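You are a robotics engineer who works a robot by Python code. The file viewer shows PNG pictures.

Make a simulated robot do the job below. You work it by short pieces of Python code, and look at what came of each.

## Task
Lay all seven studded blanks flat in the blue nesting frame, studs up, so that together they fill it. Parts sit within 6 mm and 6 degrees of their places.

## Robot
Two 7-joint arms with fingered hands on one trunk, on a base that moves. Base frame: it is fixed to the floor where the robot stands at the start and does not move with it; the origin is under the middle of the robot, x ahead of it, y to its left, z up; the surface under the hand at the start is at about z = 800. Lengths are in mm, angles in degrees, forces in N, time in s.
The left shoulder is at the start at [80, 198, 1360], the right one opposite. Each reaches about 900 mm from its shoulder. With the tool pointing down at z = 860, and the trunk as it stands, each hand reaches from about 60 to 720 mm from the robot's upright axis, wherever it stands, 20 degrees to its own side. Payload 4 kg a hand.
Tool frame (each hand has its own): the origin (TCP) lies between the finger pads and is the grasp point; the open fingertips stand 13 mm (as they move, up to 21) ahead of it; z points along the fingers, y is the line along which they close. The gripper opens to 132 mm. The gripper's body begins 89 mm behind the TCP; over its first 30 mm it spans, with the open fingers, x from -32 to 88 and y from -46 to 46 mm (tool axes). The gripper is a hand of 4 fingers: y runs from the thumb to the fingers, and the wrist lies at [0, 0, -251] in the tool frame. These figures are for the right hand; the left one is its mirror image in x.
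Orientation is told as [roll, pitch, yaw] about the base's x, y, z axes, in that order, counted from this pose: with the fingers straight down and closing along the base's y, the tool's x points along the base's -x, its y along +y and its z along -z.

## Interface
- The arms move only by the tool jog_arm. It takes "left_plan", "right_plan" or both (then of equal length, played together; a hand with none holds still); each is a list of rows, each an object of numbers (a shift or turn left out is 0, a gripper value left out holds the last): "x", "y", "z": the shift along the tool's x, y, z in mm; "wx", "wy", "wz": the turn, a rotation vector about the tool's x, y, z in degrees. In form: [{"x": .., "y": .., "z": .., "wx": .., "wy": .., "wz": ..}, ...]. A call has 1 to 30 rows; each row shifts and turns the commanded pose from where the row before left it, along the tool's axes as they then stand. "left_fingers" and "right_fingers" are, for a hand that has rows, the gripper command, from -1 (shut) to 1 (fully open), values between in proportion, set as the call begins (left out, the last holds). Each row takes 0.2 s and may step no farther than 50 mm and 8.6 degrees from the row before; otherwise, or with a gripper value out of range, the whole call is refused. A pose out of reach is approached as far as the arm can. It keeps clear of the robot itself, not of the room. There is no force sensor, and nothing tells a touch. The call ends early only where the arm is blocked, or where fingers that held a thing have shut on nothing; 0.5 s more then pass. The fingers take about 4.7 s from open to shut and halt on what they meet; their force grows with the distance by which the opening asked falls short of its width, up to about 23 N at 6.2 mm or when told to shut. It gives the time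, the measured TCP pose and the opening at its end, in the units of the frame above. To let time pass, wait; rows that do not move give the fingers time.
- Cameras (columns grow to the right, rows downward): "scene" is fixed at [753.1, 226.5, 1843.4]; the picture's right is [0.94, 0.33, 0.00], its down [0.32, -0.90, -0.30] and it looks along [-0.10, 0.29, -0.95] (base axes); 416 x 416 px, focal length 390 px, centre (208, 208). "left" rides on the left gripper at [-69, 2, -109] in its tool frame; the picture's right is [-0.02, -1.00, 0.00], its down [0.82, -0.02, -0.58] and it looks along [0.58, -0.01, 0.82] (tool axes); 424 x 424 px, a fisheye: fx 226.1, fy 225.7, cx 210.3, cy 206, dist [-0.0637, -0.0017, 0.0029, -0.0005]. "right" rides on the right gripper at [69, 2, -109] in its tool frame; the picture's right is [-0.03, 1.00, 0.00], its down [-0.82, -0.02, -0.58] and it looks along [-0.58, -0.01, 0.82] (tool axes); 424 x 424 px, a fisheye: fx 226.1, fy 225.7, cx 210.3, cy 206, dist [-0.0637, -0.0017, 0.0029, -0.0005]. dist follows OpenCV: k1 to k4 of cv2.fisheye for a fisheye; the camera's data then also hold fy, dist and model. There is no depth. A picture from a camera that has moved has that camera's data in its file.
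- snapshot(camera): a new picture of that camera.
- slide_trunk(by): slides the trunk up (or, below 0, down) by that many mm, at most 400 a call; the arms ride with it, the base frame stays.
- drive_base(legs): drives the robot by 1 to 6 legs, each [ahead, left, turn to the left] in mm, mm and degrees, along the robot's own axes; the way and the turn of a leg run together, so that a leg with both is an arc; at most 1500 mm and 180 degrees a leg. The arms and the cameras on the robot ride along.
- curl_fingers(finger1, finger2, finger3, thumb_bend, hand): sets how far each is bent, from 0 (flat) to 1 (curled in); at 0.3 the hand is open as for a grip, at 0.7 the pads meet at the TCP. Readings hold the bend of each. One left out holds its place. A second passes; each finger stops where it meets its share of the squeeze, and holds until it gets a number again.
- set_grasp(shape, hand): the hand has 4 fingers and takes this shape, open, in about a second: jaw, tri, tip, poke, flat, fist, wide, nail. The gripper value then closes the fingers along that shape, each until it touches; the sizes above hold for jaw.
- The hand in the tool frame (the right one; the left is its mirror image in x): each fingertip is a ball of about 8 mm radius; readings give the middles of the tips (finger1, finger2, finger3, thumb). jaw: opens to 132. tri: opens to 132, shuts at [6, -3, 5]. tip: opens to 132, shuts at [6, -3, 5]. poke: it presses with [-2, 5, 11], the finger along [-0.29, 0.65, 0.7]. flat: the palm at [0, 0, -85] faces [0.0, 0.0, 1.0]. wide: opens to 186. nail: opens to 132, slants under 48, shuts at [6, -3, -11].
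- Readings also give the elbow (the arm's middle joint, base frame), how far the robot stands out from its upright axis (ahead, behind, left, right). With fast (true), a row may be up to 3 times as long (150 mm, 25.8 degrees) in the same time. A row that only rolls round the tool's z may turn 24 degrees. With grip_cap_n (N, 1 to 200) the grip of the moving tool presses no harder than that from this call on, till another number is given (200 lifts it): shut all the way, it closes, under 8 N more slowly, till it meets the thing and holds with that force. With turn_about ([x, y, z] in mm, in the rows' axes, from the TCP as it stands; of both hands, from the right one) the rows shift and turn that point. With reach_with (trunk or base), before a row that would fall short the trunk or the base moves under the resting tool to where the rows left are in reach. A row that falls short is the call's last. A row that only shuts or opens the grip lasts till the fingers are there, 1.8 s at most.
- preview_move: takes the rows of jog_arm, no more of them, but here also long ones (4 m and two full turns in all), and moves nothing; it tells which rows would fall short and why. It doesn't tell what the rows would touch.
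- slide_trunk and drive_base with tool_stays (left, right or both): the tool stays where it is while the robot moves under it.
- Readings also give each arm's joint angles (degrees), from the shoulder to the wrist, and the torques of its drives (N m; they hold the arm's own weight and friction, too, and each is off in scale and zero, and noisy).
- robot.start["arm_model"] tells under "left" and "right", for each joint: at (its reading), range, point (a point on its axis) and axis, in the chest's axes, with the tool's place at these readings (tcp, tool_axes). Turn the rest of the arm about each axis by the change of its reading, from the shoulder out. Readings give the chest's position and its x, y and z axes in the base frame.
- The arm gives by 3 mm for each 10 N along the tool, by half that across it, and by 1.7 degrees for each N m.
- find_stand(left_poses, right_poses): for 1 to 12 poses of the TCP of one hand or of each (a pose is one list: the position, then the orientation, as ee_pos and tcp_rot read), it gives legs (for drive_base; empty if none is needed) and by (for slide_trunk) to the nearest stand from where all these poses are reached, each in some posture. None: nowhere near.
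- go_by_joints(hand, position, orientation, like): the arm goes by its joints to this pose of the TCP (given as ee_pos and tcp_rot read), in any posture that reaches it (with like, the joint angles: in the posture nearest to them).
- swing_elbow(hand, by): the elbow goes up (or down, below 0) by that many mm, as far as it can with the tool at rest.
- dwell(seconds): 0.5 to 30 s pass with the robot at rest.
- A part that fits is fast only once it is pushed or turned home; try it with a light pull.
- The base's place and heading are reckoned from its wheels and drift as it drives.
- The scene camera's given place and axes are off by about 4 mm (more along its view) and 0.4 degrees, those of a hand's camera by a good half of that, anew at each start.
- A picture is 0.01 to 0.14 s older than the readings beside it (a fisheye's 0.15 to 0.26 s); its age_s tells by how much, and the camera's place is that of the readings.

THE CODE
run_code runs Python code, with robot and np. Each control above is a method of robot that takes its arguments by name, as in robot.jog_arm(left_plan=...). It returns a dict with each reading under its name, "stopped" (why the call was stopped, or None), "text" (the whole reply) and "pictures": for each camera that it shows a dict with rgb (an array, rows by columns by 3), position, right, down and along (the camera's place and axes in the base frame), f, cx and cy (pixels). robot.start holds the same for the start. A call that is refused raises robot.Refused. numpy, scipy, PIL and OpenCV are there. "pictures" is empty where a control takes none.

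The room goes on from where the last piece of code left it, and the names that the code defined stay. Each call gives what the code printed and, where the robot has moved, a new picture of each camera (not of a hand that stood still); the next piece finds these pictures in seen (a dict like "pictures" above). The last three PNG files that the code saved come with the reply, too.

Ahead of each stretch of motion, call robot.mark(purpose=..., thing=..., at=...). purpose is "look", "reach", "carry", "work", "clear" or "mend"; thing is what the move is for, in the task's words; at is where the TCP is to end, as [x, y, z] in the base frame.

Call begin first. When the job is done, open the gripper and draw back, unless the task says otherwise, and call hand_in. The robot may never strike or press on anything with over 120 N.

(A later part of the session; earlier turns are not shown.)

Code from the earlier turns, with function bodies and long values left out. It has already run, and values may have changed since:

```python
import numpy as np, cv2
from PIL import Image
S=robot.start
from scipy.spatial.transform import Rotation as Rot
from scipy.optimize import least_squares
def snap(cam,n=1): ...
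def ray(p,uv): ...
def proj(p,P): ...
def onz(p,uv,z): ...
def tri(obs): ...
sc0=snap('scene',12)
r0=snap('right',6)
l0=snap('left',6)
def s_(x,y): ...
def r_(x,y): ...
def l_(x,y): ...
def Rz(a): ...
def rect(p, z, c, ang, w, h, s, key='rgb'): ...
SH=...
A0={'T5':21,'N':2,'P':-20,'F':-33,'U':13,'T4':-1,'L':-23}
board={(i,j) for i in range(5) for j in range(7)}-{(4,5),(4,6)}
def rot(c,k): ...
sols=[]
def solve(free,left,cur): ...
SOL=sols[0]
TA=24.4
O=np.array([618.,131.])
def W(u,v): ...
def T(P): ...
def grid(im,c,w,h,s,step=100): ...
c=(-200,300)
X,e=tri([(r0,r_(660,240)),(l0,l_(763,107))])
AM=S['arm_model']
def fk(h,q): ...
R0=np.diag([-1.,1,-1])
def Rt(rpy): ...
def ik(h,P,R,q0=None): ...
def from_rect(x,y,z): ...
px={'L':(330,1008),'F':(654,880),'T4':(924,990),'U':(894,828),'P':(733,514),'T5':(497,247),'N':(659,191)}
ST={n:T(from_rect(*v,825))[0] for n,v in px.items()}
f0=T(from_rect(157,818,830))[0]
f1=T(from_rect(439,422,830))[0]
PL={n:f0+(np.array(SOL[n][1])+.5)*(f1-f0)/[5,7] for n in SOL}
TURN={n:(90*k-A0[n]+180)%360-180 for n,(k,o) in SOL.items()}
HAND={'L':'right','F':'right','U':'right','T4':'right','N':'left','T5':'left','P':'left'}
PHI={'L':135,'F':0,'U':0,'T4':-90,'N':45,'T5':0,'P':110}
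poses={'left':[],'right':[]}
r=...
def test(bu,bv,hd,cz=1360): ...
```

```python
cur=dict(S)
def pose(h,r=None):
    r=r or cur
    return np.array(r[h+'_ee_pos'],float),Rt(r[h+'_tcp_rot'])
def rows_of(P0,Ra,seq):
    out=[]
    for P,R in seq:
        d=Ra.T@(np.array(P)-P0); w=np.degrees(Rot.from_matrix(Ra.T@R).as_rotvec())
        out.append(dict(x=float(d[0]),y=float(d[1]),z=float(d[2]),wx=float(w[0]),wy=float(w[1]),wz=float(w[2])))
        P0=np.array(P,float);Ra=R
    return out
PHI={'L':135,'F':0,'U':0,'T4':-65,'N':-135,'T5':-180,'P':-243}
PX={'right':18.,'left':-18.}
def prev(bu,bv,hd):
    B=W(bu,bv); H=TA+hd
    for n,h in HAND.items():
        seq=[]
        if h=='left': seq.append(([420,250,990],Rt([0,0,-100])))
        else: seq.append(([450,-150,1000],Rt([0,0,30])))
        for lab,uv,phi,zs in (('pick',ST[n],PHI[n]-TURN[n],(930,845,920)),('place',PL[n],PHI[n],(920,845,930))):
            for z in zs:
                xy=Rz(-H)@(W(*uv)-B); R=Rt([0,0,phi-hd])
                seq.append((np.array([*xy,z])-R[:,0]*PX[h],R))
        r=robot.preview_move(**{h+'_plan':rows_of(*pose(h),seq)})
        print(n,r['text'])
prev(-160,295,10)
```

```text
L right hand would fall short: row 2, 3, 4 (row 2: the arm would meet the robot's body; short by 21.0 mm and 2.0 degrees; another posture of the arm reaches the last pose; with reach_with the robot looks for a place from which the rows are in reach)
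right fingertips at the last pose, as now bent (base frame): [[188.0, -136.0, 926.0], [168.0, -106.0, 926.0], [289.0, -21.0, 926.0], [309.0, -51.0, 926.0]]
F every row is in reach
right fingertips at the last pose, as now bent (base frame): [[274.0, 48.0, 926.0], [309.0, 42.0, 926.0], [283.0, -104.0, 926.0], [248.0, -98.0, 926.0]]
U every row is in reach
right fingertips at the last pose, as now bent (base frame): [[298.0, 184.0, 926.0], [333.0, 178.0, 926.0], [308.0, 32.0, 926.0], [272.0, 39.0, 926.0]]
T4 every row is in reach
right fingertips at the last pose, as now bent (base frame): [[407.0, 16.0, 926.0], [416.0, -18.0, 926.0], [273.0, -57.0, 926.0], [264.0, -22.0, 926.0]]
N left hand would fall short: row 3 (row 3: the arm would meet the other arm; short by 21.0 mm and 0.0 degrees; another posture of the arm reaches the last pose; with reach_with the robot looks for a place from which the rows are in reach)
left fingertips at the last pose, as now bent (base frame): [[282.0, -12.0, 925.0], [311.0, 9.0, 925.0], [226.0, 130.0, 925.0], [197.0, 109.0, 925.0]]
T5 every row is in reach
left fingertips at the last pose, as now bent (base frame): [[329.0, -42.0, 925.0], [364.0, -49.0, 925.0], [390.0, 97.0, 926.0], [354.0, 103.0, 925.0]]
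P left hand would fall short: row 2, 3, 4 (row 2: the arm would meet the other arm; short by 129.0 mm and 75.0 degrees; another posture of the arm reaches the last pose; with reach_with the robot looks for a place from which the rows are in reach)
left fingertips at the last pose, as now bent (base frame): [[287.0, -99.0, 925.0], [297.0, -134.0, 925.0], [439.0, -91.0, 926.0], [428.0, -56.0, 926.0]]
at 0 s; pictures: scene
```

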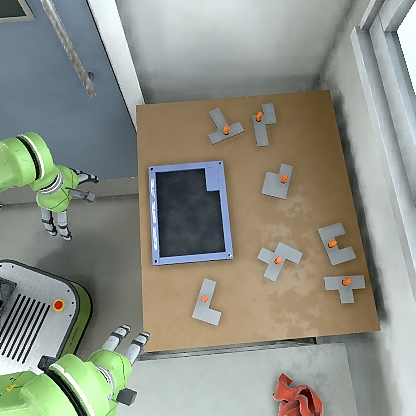

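```python
def prev1(n,bu,bv,hd,phi_place,zs=(930,845,900),dz=0):
    B=W(bu,bv); H=TA+hd; h=HAND[n]
    seq=[([420,250,990],Rt([0,0,-100]))] if h=='left' else [([450,-150,1000],Rt([0,0,30]))]
    for lab,uv,phi,zz in (('pick',ST[n],phi_place-TURN[n],zs),('place',PL[n],phi_place,zs[::-1])):
        for z in zz:
            xy=Rz(-H)@(W(*uv)-B); R=Rt([0,0,phi-hd])
            seq.append((np.array([*xy,z+dz])-R[:,0]*PX[h],R))
    r=robot.preview_move(**{h+'_plan':rows_of(*pose(h),seq)})
    print(n,bu,bv,hd,phi_place,dz,r['text'].split('\n')[0][:150])
for a in [(-160,295,10,135),(-160,295,10,180),(-160,295,10,90),(-180,295,10,135),(-200,295,10,135),(-150,300,0,135),(-150,300,5,135),(-160,310,20,135)]:
    prev1('L',*a)
for a in [(-180,295,10),(-200,295,10),(-150,300,0),(-150,300,5)]:
    prev1('T4',*a,-65);prev1('U',*a,0)
```

```text
L -160 295 10 135 0 right hand would fall short: row 2, 3 (row 2: the arm would meet the robot's body; short by 21.0 mm and 2.0 degrees; another posture of the arm reache
L -160 295 10 180 0 every row is in reach
L -160 295 10 90 0 right hand would fall short: row 2, 3, 4, 5 (row 2: the arm would meet the robot's body; short by 43.0 mm and 14.0 degrees; another posture of the arm
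L -180 295 10 135 0 right hand would fall short: row 2 (row 2: the arm would meet the robot's body; short by 20.0 mm and 2.0 degrees; another posture of the arm reaches t
L -200 295 10 135 0 right hand would fall short: row 2 (row 2: the arm would meet the robot's body; short by 19.0 mm and 2.0 degrees; another posture of the arm reaches t
L -150 300 0 135 0 every row is in reach
L -150 300 5 135 0 every row is in reach
L -160 310 20 135 0 right hand would fall short: row 2, 3, 4, 5 (row 2: the arm would meet the robot's body; short by 122.0 mm and 13.0 degrees; another posture of the ar
T4 -180 295 10 -65 0 right hand would fall short: row 3 (row 3: the arm is stretched; short by 5.0 mm and 0.0 degrees; another posture of the arm reaches the last pose; wi
U -180 295 10 0 0 every row is in reach
T4 -200 295 10 -65 0 right hand would fall short: row 3, 4 (row 3: the arm is stretched; short by 53.0 mm and 0.0 degrees; another posture of the arm reaches the last pose
U -200 295 10 0 0 right hand would fall short: row 3 (row 3: the arm is stretched; short by 11.0 mm and 0.0 degrees; another posture of the arm reaches the last pose; w
T4 -150 300 0 -65 0 right hand would fall short: row 3 (row 3: the arm is stretched; short by 10.0 mm and 0.0 degrees; another posture of the arm reaches the last pose; w
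U -150 300 0 0 0 every row is in reach
T4 -150 300 5 -65 0 every row is in reach
U -150 300 5 0 0 every row is in reach
at 0 s; pictures: scene
```

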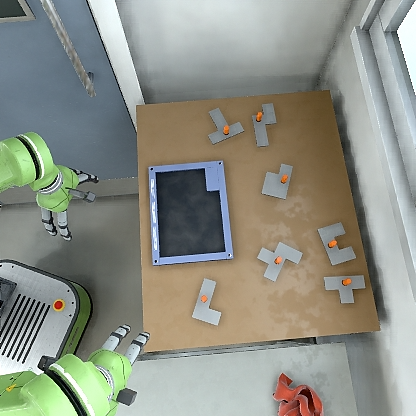

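```python
def upd(r):
    global cur
    cur={**cur,**{k:v for k,v in r.items() if k!='pictures'}}
    return r
def ease(n,a=3):
    v=np.minimum(np.minimum(np.arange(1,n+1),np.arange(n,0,-1))/(a+.0),1); return np.cumsum(v)/v.sum()
def yaw_of(h,near):
    y=cur[h+'_tcp_rot'][2]; return y+360*round((near-y)/360)
def line(h,P,yaw,n,yaw0=None,a=3):
    P0=np.array(cur[h+'_ee_pos'],float); e=np.array(cur[h+'_tcp_rot'],float)
    e[2]=yaw_of(h,yaw if yaw0 is None else yaw0); e1=np.array([0,0,yaw])
    return [(P0+(np.array(P)-P0)*s,Rt(e+(e1-e)*s)) for s in ease(n,a)]
def show(r,hs=('left','right')):
    print('t',r['time'],'stopped',r['stopped'],'base',r.get('robot x, y, heading'),'chest',r.get('chest position'))
    for h in hs:
        print(h,r[h+'_ee_pos'],'uv',T(np.array(r[h+'_ee_pos']))[0].round(1),r[h+'_tcp_rot'],'gap',r[h+'_finger_gap'],'q',r[h+'_joint angles'],'\n  tips',r[h+'_fingertips'],'tq',r[h+'_joint torques'])
BU,BV,HD=-150,295,5
B=W(BU,BV); H=TA+HD
def rel(uv,z): return np.array([*(Rz(-H)@(W(*uv)-B)),z])
Pr=rel(ST['L']+[17,7],985); Pl=rel((300,540),1000)
rp=rows_of(*pose('right'),line('right',Pr,22-HD,20)); lp=rows_of(*pose('left'),line('left',Pl,-133-HD,20,yaw0=0))
print(Pr,Pl)
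pv=robot.preview_move(left_plan=lp,right_plan=rp); print(pv['text'])
if 'every row' in pv['text']:
    robot.mark(purpose='reach',thing='L-shaped studded blank',at=[float(a) for a in Pr])
    r=upd(robot.jog_arm(left_plan=lp,right_plan=rp,left_fingers=-0.35,right_fingers=-0.35)); show(r); print(r['stands out'])
```

```text
[ 308.07614892 -201.31593868  985.        ] [ 469.64077111  204.8476168  1000.        ]
right hand would fall short: row 12 (row 12: joint 3, 6 at its end (1 is at the shoulder); short by 18.0 mm and 1.0 degrees; another posture of the arm reaches the last pose; with reach_with the robot looks for a place from which the rows are in reach)
left fingertips at the last pose, as now bent (base frame): [[504.0, 136.0, 995.0], [530.0, 160.0, 995.0], [432.0, 270.0, 995.0], [405.0, 246.0, 995.0]]
right fingertips at the last pose, as now bent (base frame): [[266.0, -136.0, 981.0], [301.0, -126.0, 981.0], [344.0, -267.0, 981.0], [309.0, -278.0, 981.0]]
at 0 s; pictures: scene
```

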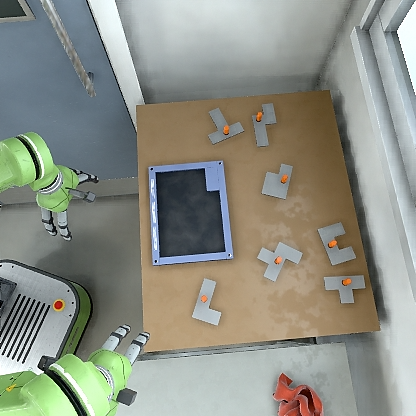

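```python
Pr=rel(ST['L']+[17,7],970)
seq=line('right',Pr,22-HD,20); z0=cur['right_ee_pos'][2]
for (P,R),s in zip(seq,ease(20)): P[2]=Pr[2]+(z0-Pr[2])*(1-s)**2
rp=rows_of(*pose('right'),seq)
pv=robot.preview_move(left_plan=lp,right_plan=rp); print(pv['text'])
if 'every row' in pv['text']:
    robot.mark(purpose='reach',thing='L-shaped studded blank',at=[float(a) for a in Pr])
    r=upd(robot.jog_arm(left_plan=lp,right_plan=rp,left_fingers=-0.35,right_fingers=-0.35)); show(r); print(r['stands out'])
```

```text
every row is in reach
left fingertips at the last pose, as now bent (base frame): [[504.0, 136.0, 995.0], [530.0, 160.0, 995.0], [432.0, 270.0, 995.0], [405.0, 246.0, 995.0]]
right fingertips at the last pose, as now bent (base frame): [[266.0, -136.0, 966.0], [301.0, -126.0, 966.0], [344.0, -267.0, 966.0], [309.0, -278.0, 966.0]]
t 5.2 stopped None base [-0.1, 0.5, 0.2] chest [0.7, 0.0, 1361.8]
left [467.9, 202.5, 1000.9] uv [-107.2  127.1] [-0.1, -0.2, -138.0] gap 42.9 q [0.9, -24.1, 83.9, 55.2, 65.5, -154.2, 16.6] 
  tips [[-18.0, 28.9, 5.1], [18.2, 29.7, 4.9], [18.0, -29.0, 5.3], [-18.7, -29.7, 4.8]] tq [0.43, 5.94, 8.94, 6.52, 0.17, 0.0, 0.17]
right [305.5, -201.9, 970.8] uv [-422.1 -174.1] [0.0, 0.0, 16.9] gap 43.4 q [1.2, -56.7, 71.1, 102.6, 109.6, 159.8, 1.5] 
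  tips [[18.3, 28.5, 4.9], [-17.9, 29.1, 5.5], [-18.0, -28.8, 4.4], [17.6, -28.4, 4.4]] tq [-0.57, 0.84, 9.64, 8.8, 0.1, -0.04, 0.16]
[531.0, 275.0, 275.0, 275.0]
at 5 s; pictures: scene, right, left
```

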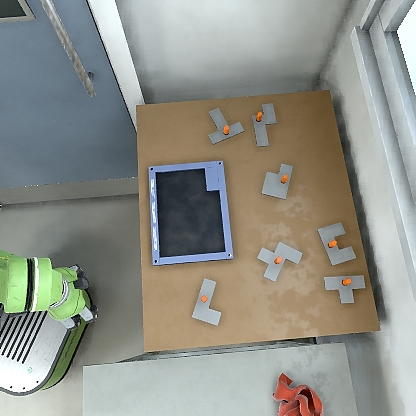

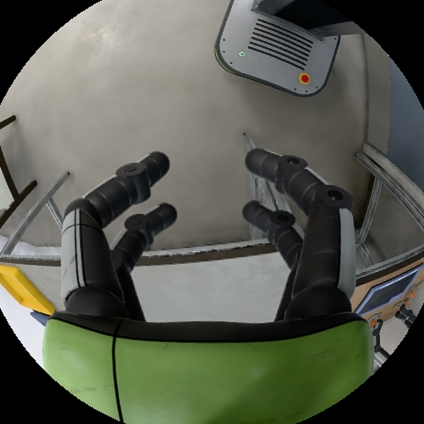

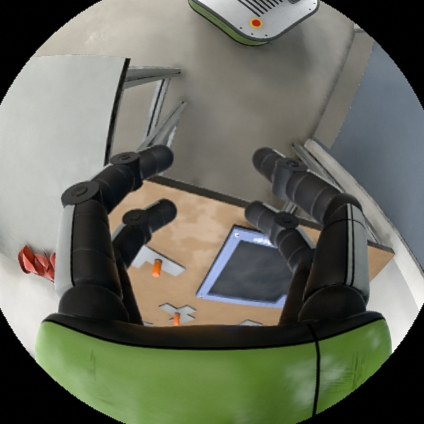

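```python
r1=snap('right',4); l1=snap('left',6); sc1=snap('scene',8)
print('column foot',onz(l0,[l_(795,560),l_(960,568)],238).round())
print('column foot r',onz(r1,[(256,10),(330,33)],238).round())
Image.fromarray(r1['rgb'][0:140,180:400]).resize((1100,700),Image.BICUBIC).save('a.png')
Image.fromarray(l1['rgb']).resize((1272,1272),Image.BICUBIC).save('b.png')
```

```text
column foot [[ -65.  138.  238.]
 [ -65. -150.  238.]]
column foot r [[ -71. -135.  238.]
 [-126.  171.  238.]]
at 5 s; pictures: a.png, b.png
```

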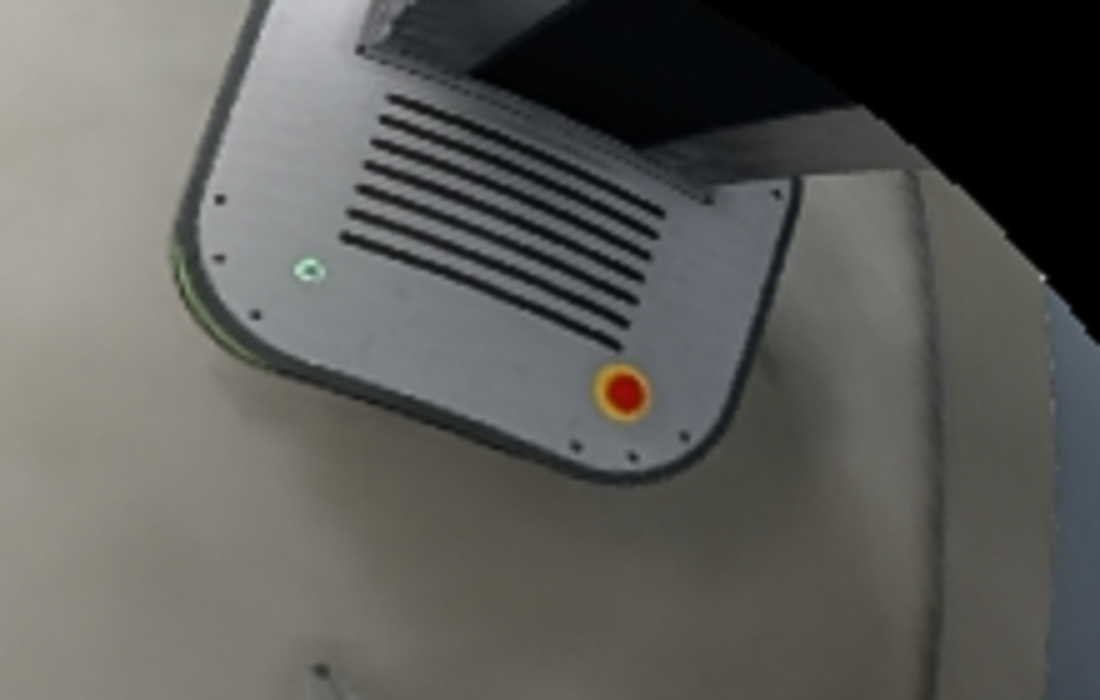

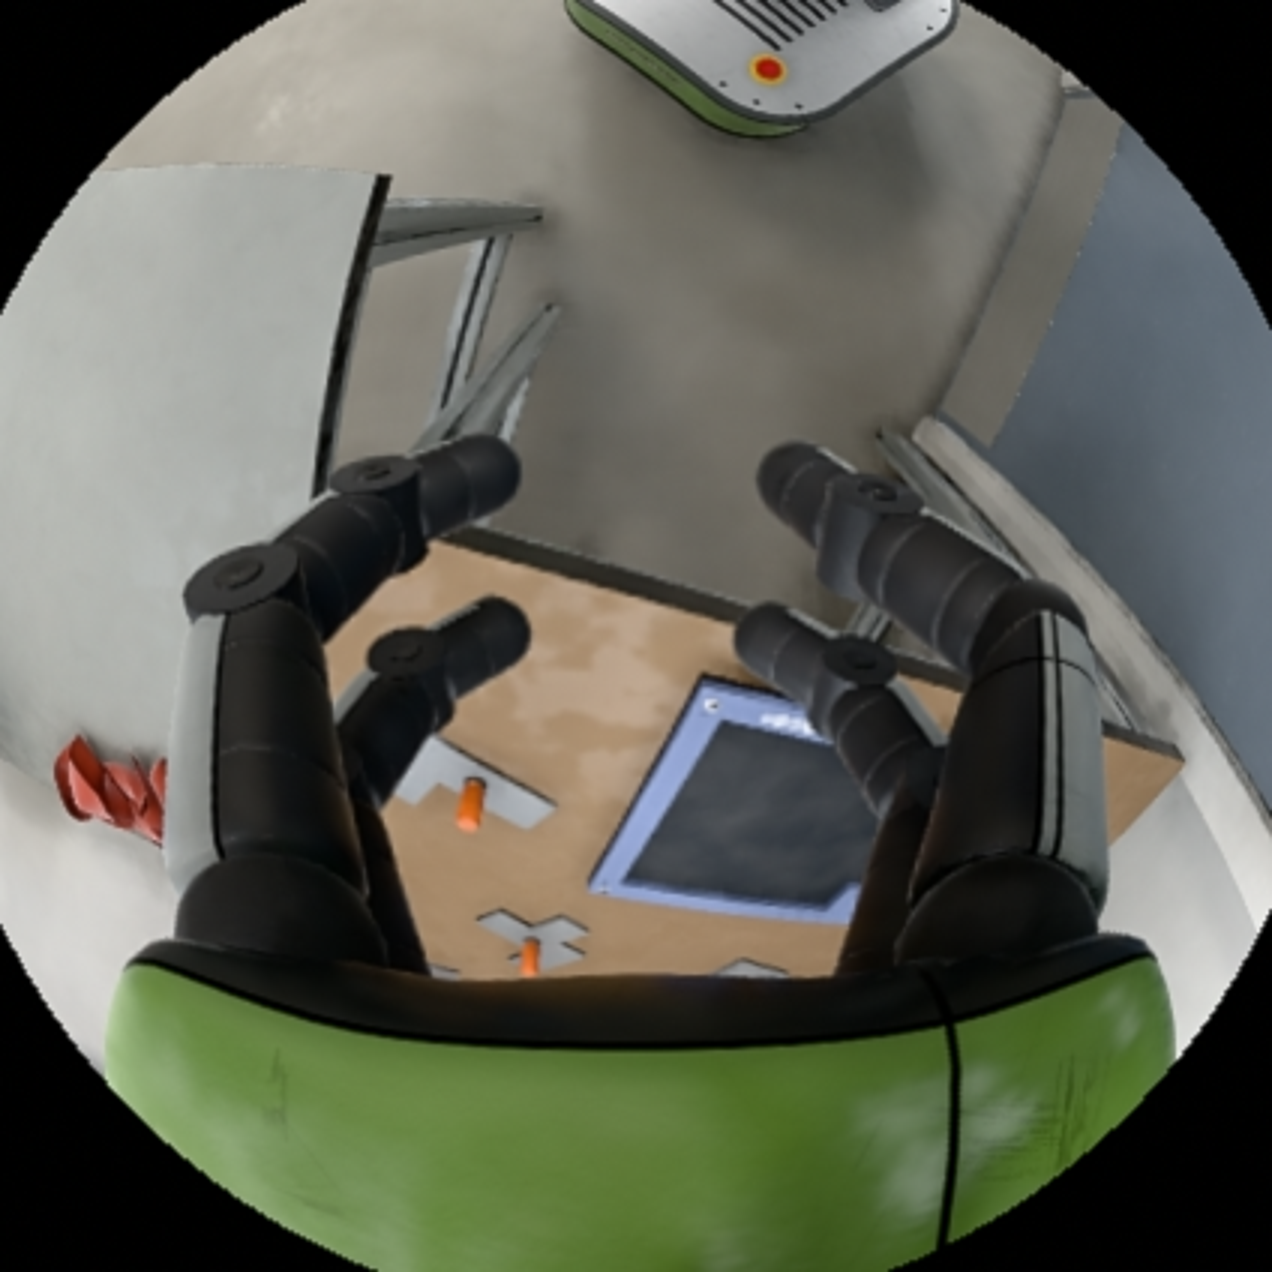

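```python
def leg(p0,p1):
    th=np.radians(p1[2]-p0[2]); d=Rz(-p0[2])@(np.array(p1[:2])-np.array(p0[:2]))
    if abs(th)<1e-4: return [float(d[0]),float(d[1]),0.]
    V=np.array([[np.sin(th),-(1-np.cos(th))],[1-np.cos(th),np.sin(th)]])/th
    a=np.linalg.solve(V,d); return [float(a[0]),float(a[1]),float(np.degrees(th))]
p1=[*W(-280,280),TA+4]
lg=leg(cur['robot x, y, heading'],p1); print(p1,lg)
robot.mark(purpose='reach',thing='L-shaped studded blank',at=[*map(float,W(*(ST['L']+[17,7]))),970.])
r=upd(robot.drive_base(legs=[lg])); show(r); print(T(np.array(r['robot x, y, heading'])))
r2=snap('right',6); l2=snap('left',6); sc2=snap('scene',6)
Image.fromarray(r2['rgb']).resize((1272,1272),Image.BICUBIC).save('a.png')
Image.fromarray(l2['rgb']).resize((1272,1272),Image.BICUBIC).save('b.png')
```

```text
[np.float64(247.3393346233987), np.float64(270.3221846748579), 28.4] [309.53324749801305, 202.3812282459624, 28.2]
t 8.1 stopped None base [258.9, 269.9, 27.3] chest [258.8, 271.4, 1362.5]
left [576.7, 666.2, 998.8] uv [183.5 504.5] [-0.1, -0.3, -110.4] gap 42.9 q [0.9, -24.1, 83.9, 55.1, 65.5, -154.3, 16.6] 
  tips [[-18.0, 28.9, 5.1], [18.2, 29.7, 4.9], [18.0, -29.0, 5.3], [-18.7, -29.7, 4.8]] tq [0.17, 5.81, 9.13, 6.78, 0.17, 0.09, 0.21]
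right [622.8, 231.7, 970.7] uv [46.  89.7] [0.0, 0.1, 44.5] gap 43.4 q [1.3, -56.7, 71.1, 102.6, 109.6, 159.8, 1.4] 
  tips [[18.3, 28.5, 4.9], [-17.9, 29.1, 5.5], [-18.0, -28.8, 4.4], [17.6, -28.4, 4.4]] tq [-0.5, 0.24, 9.71, 8.54, 0.16, 0.02, 0.23]
[[-269.64629729  274.83976124]]
at 8 s; pictures: scene, right, left, a.png, b.png
```

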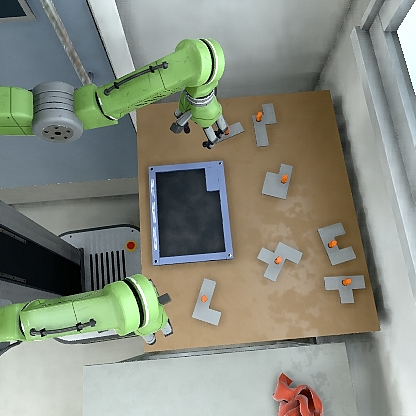

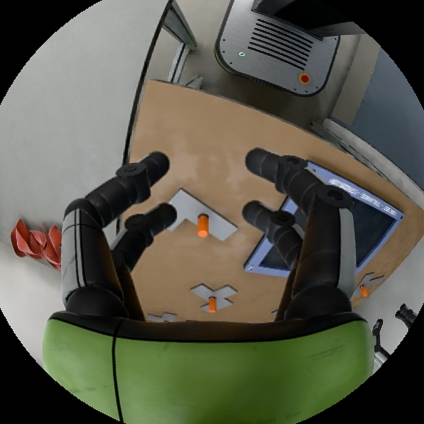

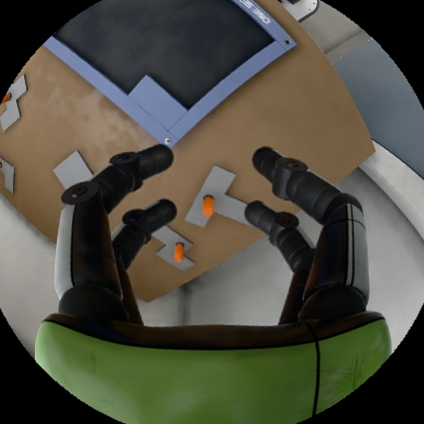

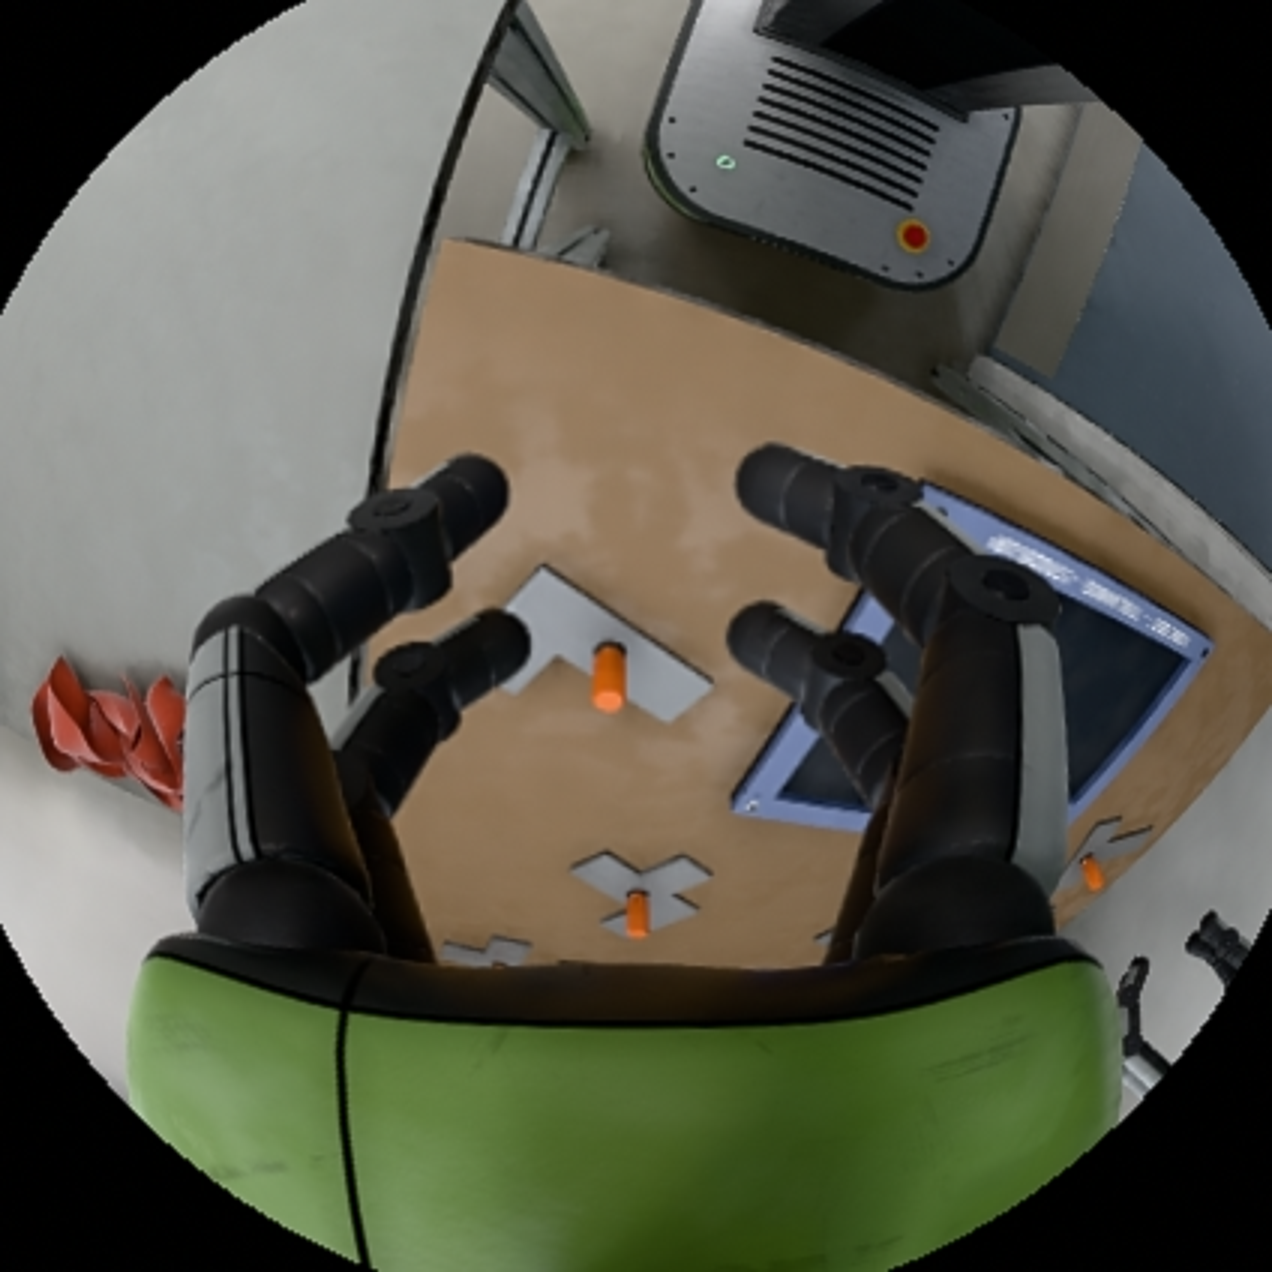

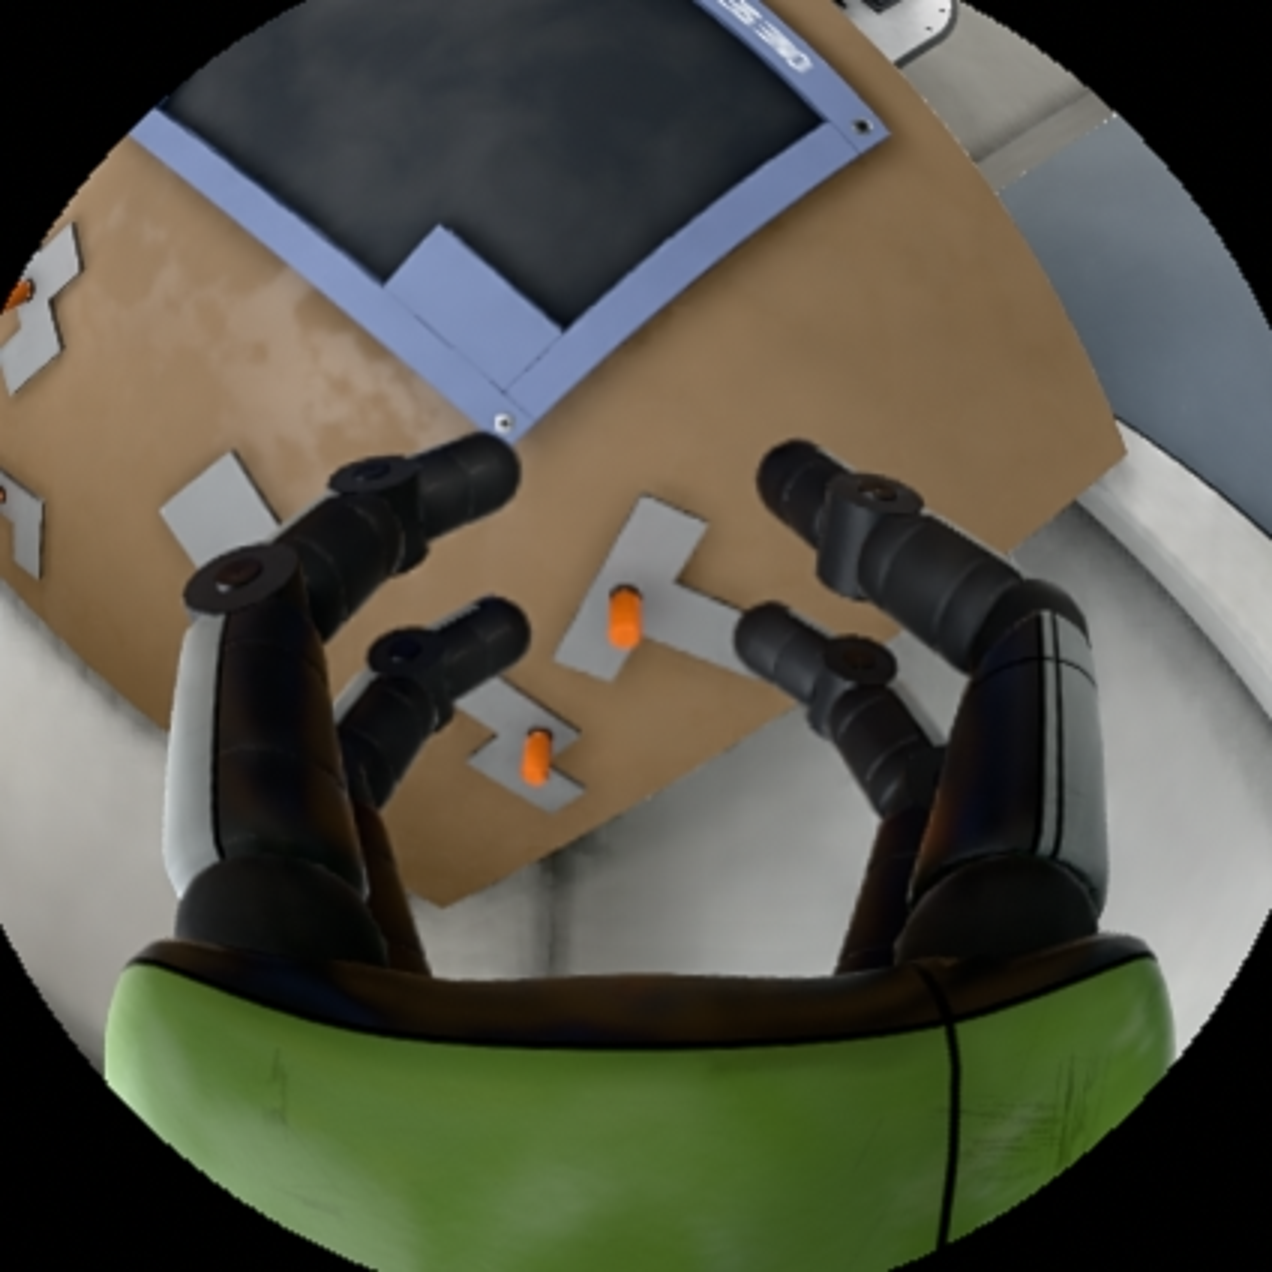

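```python
p1=[*W(-150,303),TA+4]
lg=leg(cur['robot x, y, heading'],p1); print(p1,lg)
r=upd(robot.drive_base(legs=[lg])); show(r); print(T(np.array(r['robot x, y, heading'])))
r3=snap('right',8); l3=snap('left',8); sc3=snap('scene',6); st3=dict(cur)
Image.fromarray(r3['rgb']).resize((1272,1272),Image.BICUBIC).save('a.png')
Image.fromarray(l3['rgb']).resize((1272,1272),Image.BICUBIC).save('b.png')
```

```text
[np.float64(356.22680864223724), np.float64(344.9714847505904), 28.4] [121.12593390996425, 20.909512296965172, 1.0999999999999979]
t 10.0 stopped None base [356.2, 343.7, 28.4] chest [356.8, 347.5, 1363.8]
left [669.6, 747.9, 999.3] uv [301.8 540.5] [-0.1, -0.5, -109.5] gap 42.9 q [0.9, -24.1, 83.9, 55.1, 65.6, -154.3, 16.6] 
  tips [[-18.0, 28.9, 5.1], [18.2, 29.7, 4.9], [18.0, -29.0, 5.3], [-18.7, -29.7, 4.8]] tq [0.27, 5.54, 8.76, 7.06, 0.23, 0.02, 0.23]
right [721.5, 313.4, 970.2] uv [169.6 123.4] [0.1, 0.2, 45.3] gap 43.4 q [1.3, -56.7, 71.1, 102.6, 109.6, 159.8, 1.4] 
  tips [[18.3, 28.5, 4.9], [-17.9, 29.1, 5.5], [-18.0, -28.8, 4.4], [17.6, -28.4, 4.4]] tq [-1.12, -0.28, 10.19, 8.82, 0.16, -0.03, 0.18]
[[-150.54967018  301.85315438]]
at 10 s; pictures: scene, right, left, a.png, b.png
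```

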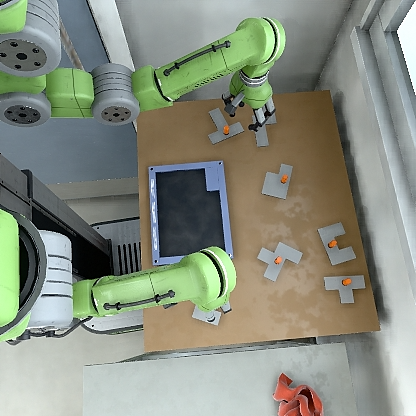

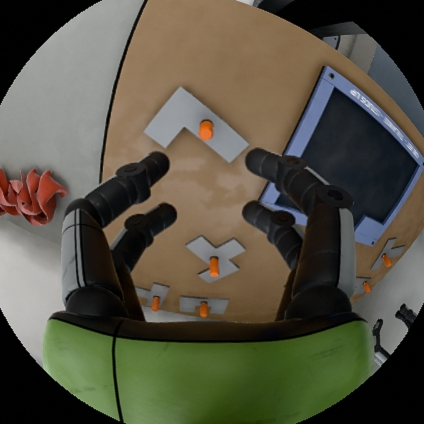

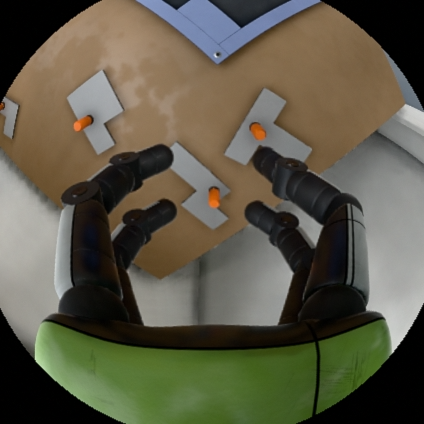

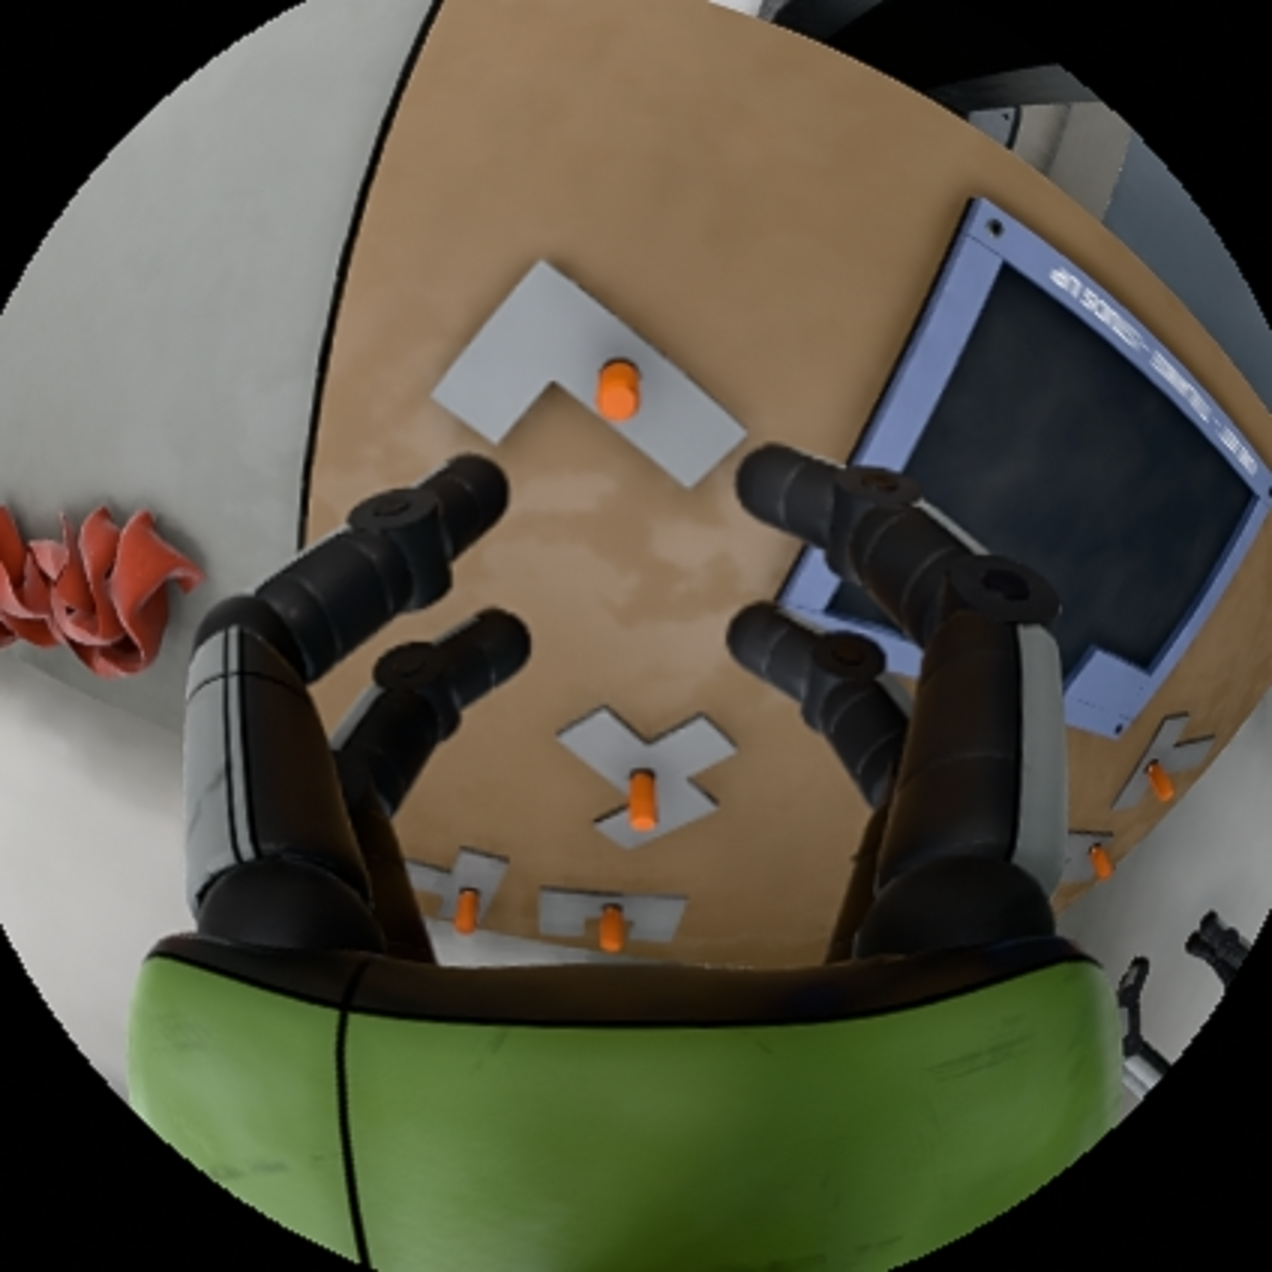

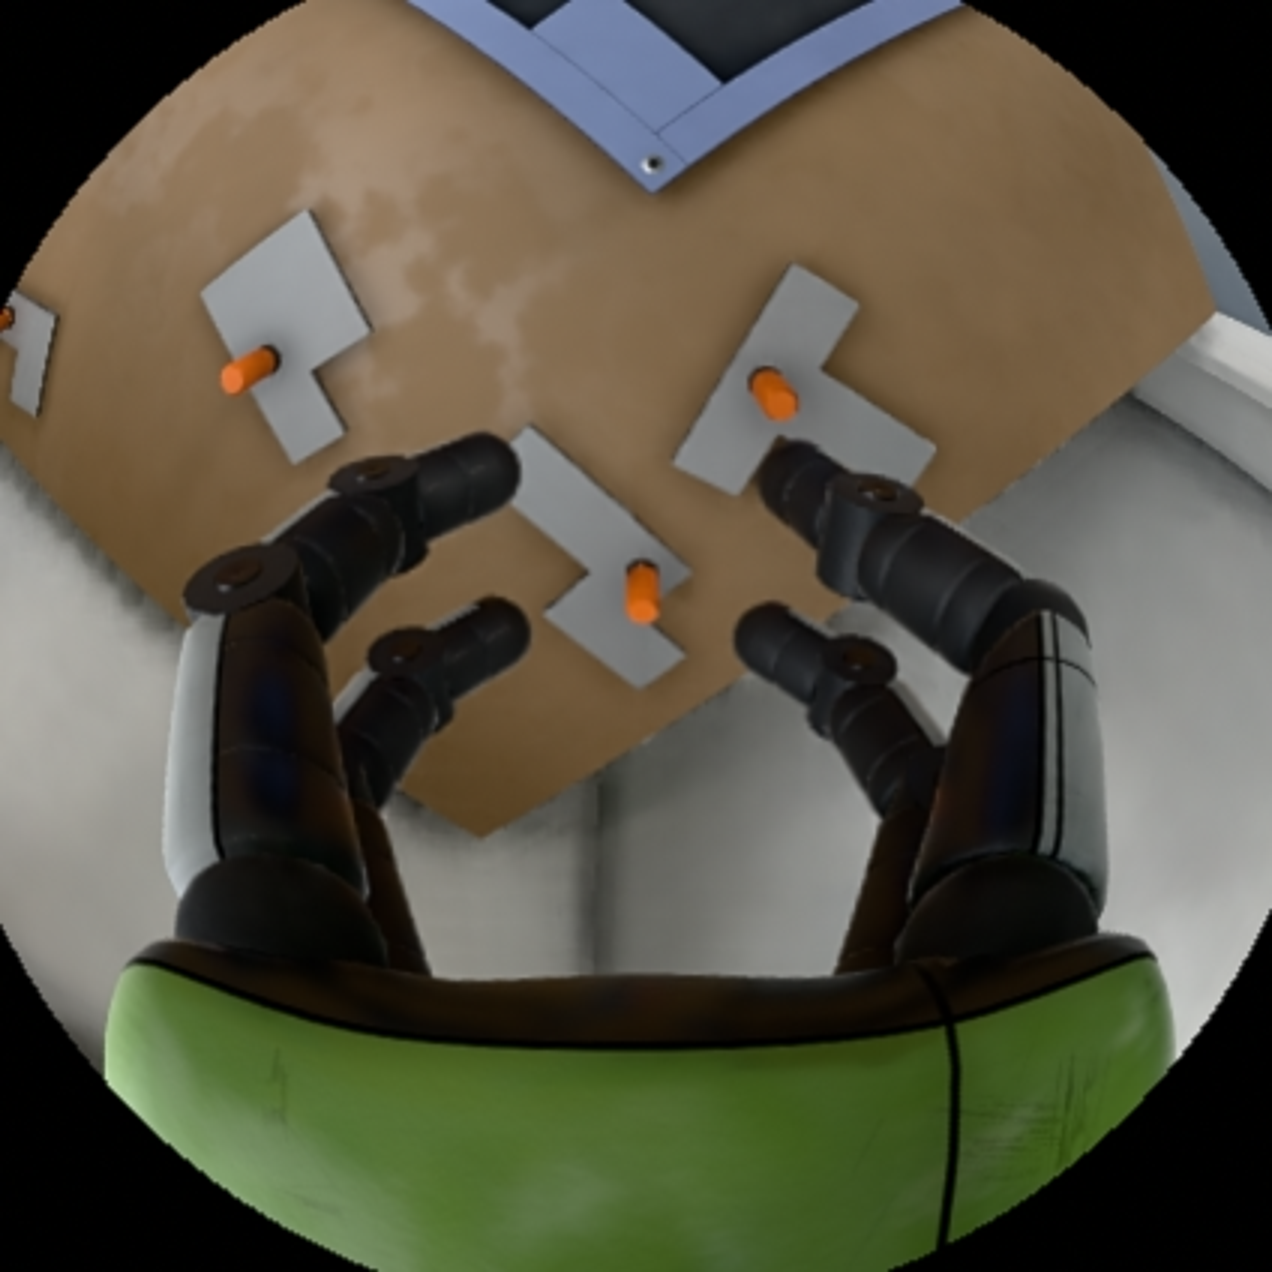

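```python
def tt(n,*o):
    X,e=tri([(p,r_(*uv)) for p,uv in o]); print(n,T(X)[0].round(1),X[2].round(1),e); return X
tt('screw3 r3l3',(r3,(1119,729)),(l3,(653,163)))
tt('screw3 l2l3',(l2,(505,423)),(l3,(653,163)))
tt('screw1 r2r3',(r2,(942,511)),(r3,(994,227)))
tt('L corner',(r2,(543,566)),(r3,(542,260)))
tt('L corner2',(r2,(713,687)),(r3,(747,433)))
tt('L corner3',(r2,(668,722)),(r3,(691,490)))
tt('L stud top',(r2,(609,698)),(r3,(618,400)))
tt('T5 stud top',(l2,(624,634)),(l3,(780,404)))
tt('T5 stud top',(r3,(1166,792)),(l3,(780,404)))
tt('T5 c',(l2,(647,494)),(l3,(794,262)))
tt('T5 c',(r3,(1164,717)),(l3,(794,262)))
tt('T5 c2',(l2,(554,660)),(l3,(673,462)))
def tool_cam(p,h,st):
    P,R=pose(h,st); q=dict(p)
    q['position']=R.T@(p['position']-P)
    for k in ('right','down','along'): q[k]=R.T@p[k]
    return q
for h,p,st in (('right',r3,st3),('left',l3,st3),('right',r0,S),('left',l0,S)):
    q=tool_cam(p,h,st); print(h,[q[k].round(4) for k in ('position','right','down','along')])
qr=tool_cam(r3,'right',st3)
def onx(q,uv,x):
    d=ray(q,uv); t=(x-q['position'][0])/d[:,0]; return q['position']+d*t[:,None]
print(onx(qr,[r_(997,583),r_(880,484),r_(393,507)],28).round(1))
print(onx(qr,[r_(774,482),r_(472,491),r_(960,920),r_(285,920)],18).round(1))
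print(onx(qr,[r_(760,635),r_(497,642)],-18).round(1))
ql=tool_cam(l3,'left',st3)
print(onx(ql,[r_(794,477),r_(484,470)],-18).round(1),onx(ql,[r_(768,636),r_(497,630)],18).round(1))
Image.fromarray(r3['rgb'][70:240,130:300]).resize((1190,1190),Image.BICUBIC).save('a.png')
```

```text
screw3 r3l3 [235.4 479. ] 848.2 [array([ 0.6, -0.5]), array([-1.3,  0.4])]
screw3 l2l3 [233.4 481.3] 848.5 [array([-1.3, -0.6]), array([1.5, 0.7])]
screw1 r2r3 [ 45.4 227.7] 838.8 [array([-0.8, -0.3]), array([0.9, 0.2])]
L corner [131.3  77.2] 832.7 [array([-1.1,  0. ]), array([ 1.4, -0. ])]
L corner2 [170.9 172.1] 832.2 [array([-0.7, -0.1]), array([0.9, 0.1])]
L corner3 [203.3 161.4] 828.2 [array([-0.6, -0.1]), array([0.7, 0.1])]
L stud top [166.2 118.5] 864.2 [array([-1.1, -0.1]), array([1.4, 0. ])]
T5 stud top [260.9 580.8] 867.8 [array([-0.8, -0.6]), array([1. , 0.7])]
T5 stud top [262.7 579.4] 866.1 [array([ 0.5, -0.4]), array([-1.3,  0.3])]
T5 c [217.4 548.2] 836.9 [array([-1.4, -0.9]), array([1.6, 1. ])]
T5 c [220.3 545.4] 835.4 [array([ 0.9, -0.6]), array([-1.9,  0.5])]
T5 c2 [312.8 582.7] 839.1 [array([-1.1, -0.7]), array([1.3, 0.8])]
right [array([  69.0383,    1.3287, -109.6575]), array([-2.590e-02,  9.997e-01, -1.000e-04]), array([-0.8156, -0.0212, -0.5783]), array([-0.5779, -0.0149,  0.8159])]
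left [array([ -69.3943,    0.927 , -107.4003]), array([-2.560e-02, -9.997e-01, -5.000e-04]), array([ 0.8148, -0.0205, -0.5793]), array([ 0.5791, -0.0153,  0.8151])]
right [array([  70.2,    0.5, -109.3]), array([-0.0249,  0.9997,  0.001 ]), array([-0.8169, -0.0198, -0.5764]), array([-0.5762, -0.0151,  0.8172])]
left [array([ -67.6   ,    1.5892, -108.3974]), array([-2.490e-02, -9.997e-01, -8.000e-04]), array([ 0.816 , -0.0199, -0.5776]), array([ 0.5775, -0.015 ,  0.8163])]
[[ 28.   46.4 -45.5]
 [ 28.   39.4 -16.3]
 [ 28.  -36.  -20.9]]
[[ 18.   26.8   6.2]
 [ 18.  -30.3   5.6]
 [ 18.   29.1 -85. ]
 [ 18.  -32.  -84.6]]
[[-18.   26.8   6.2]
 [-18.  -30.2   5.6]]
[[-18.  -32.9  15.2]
 [-18.   28.8  14.9]] [[ 18.  -31.4  10.2]
 [ 18.   28.2  10.4]]
at 10 s; pictures: a.png
```

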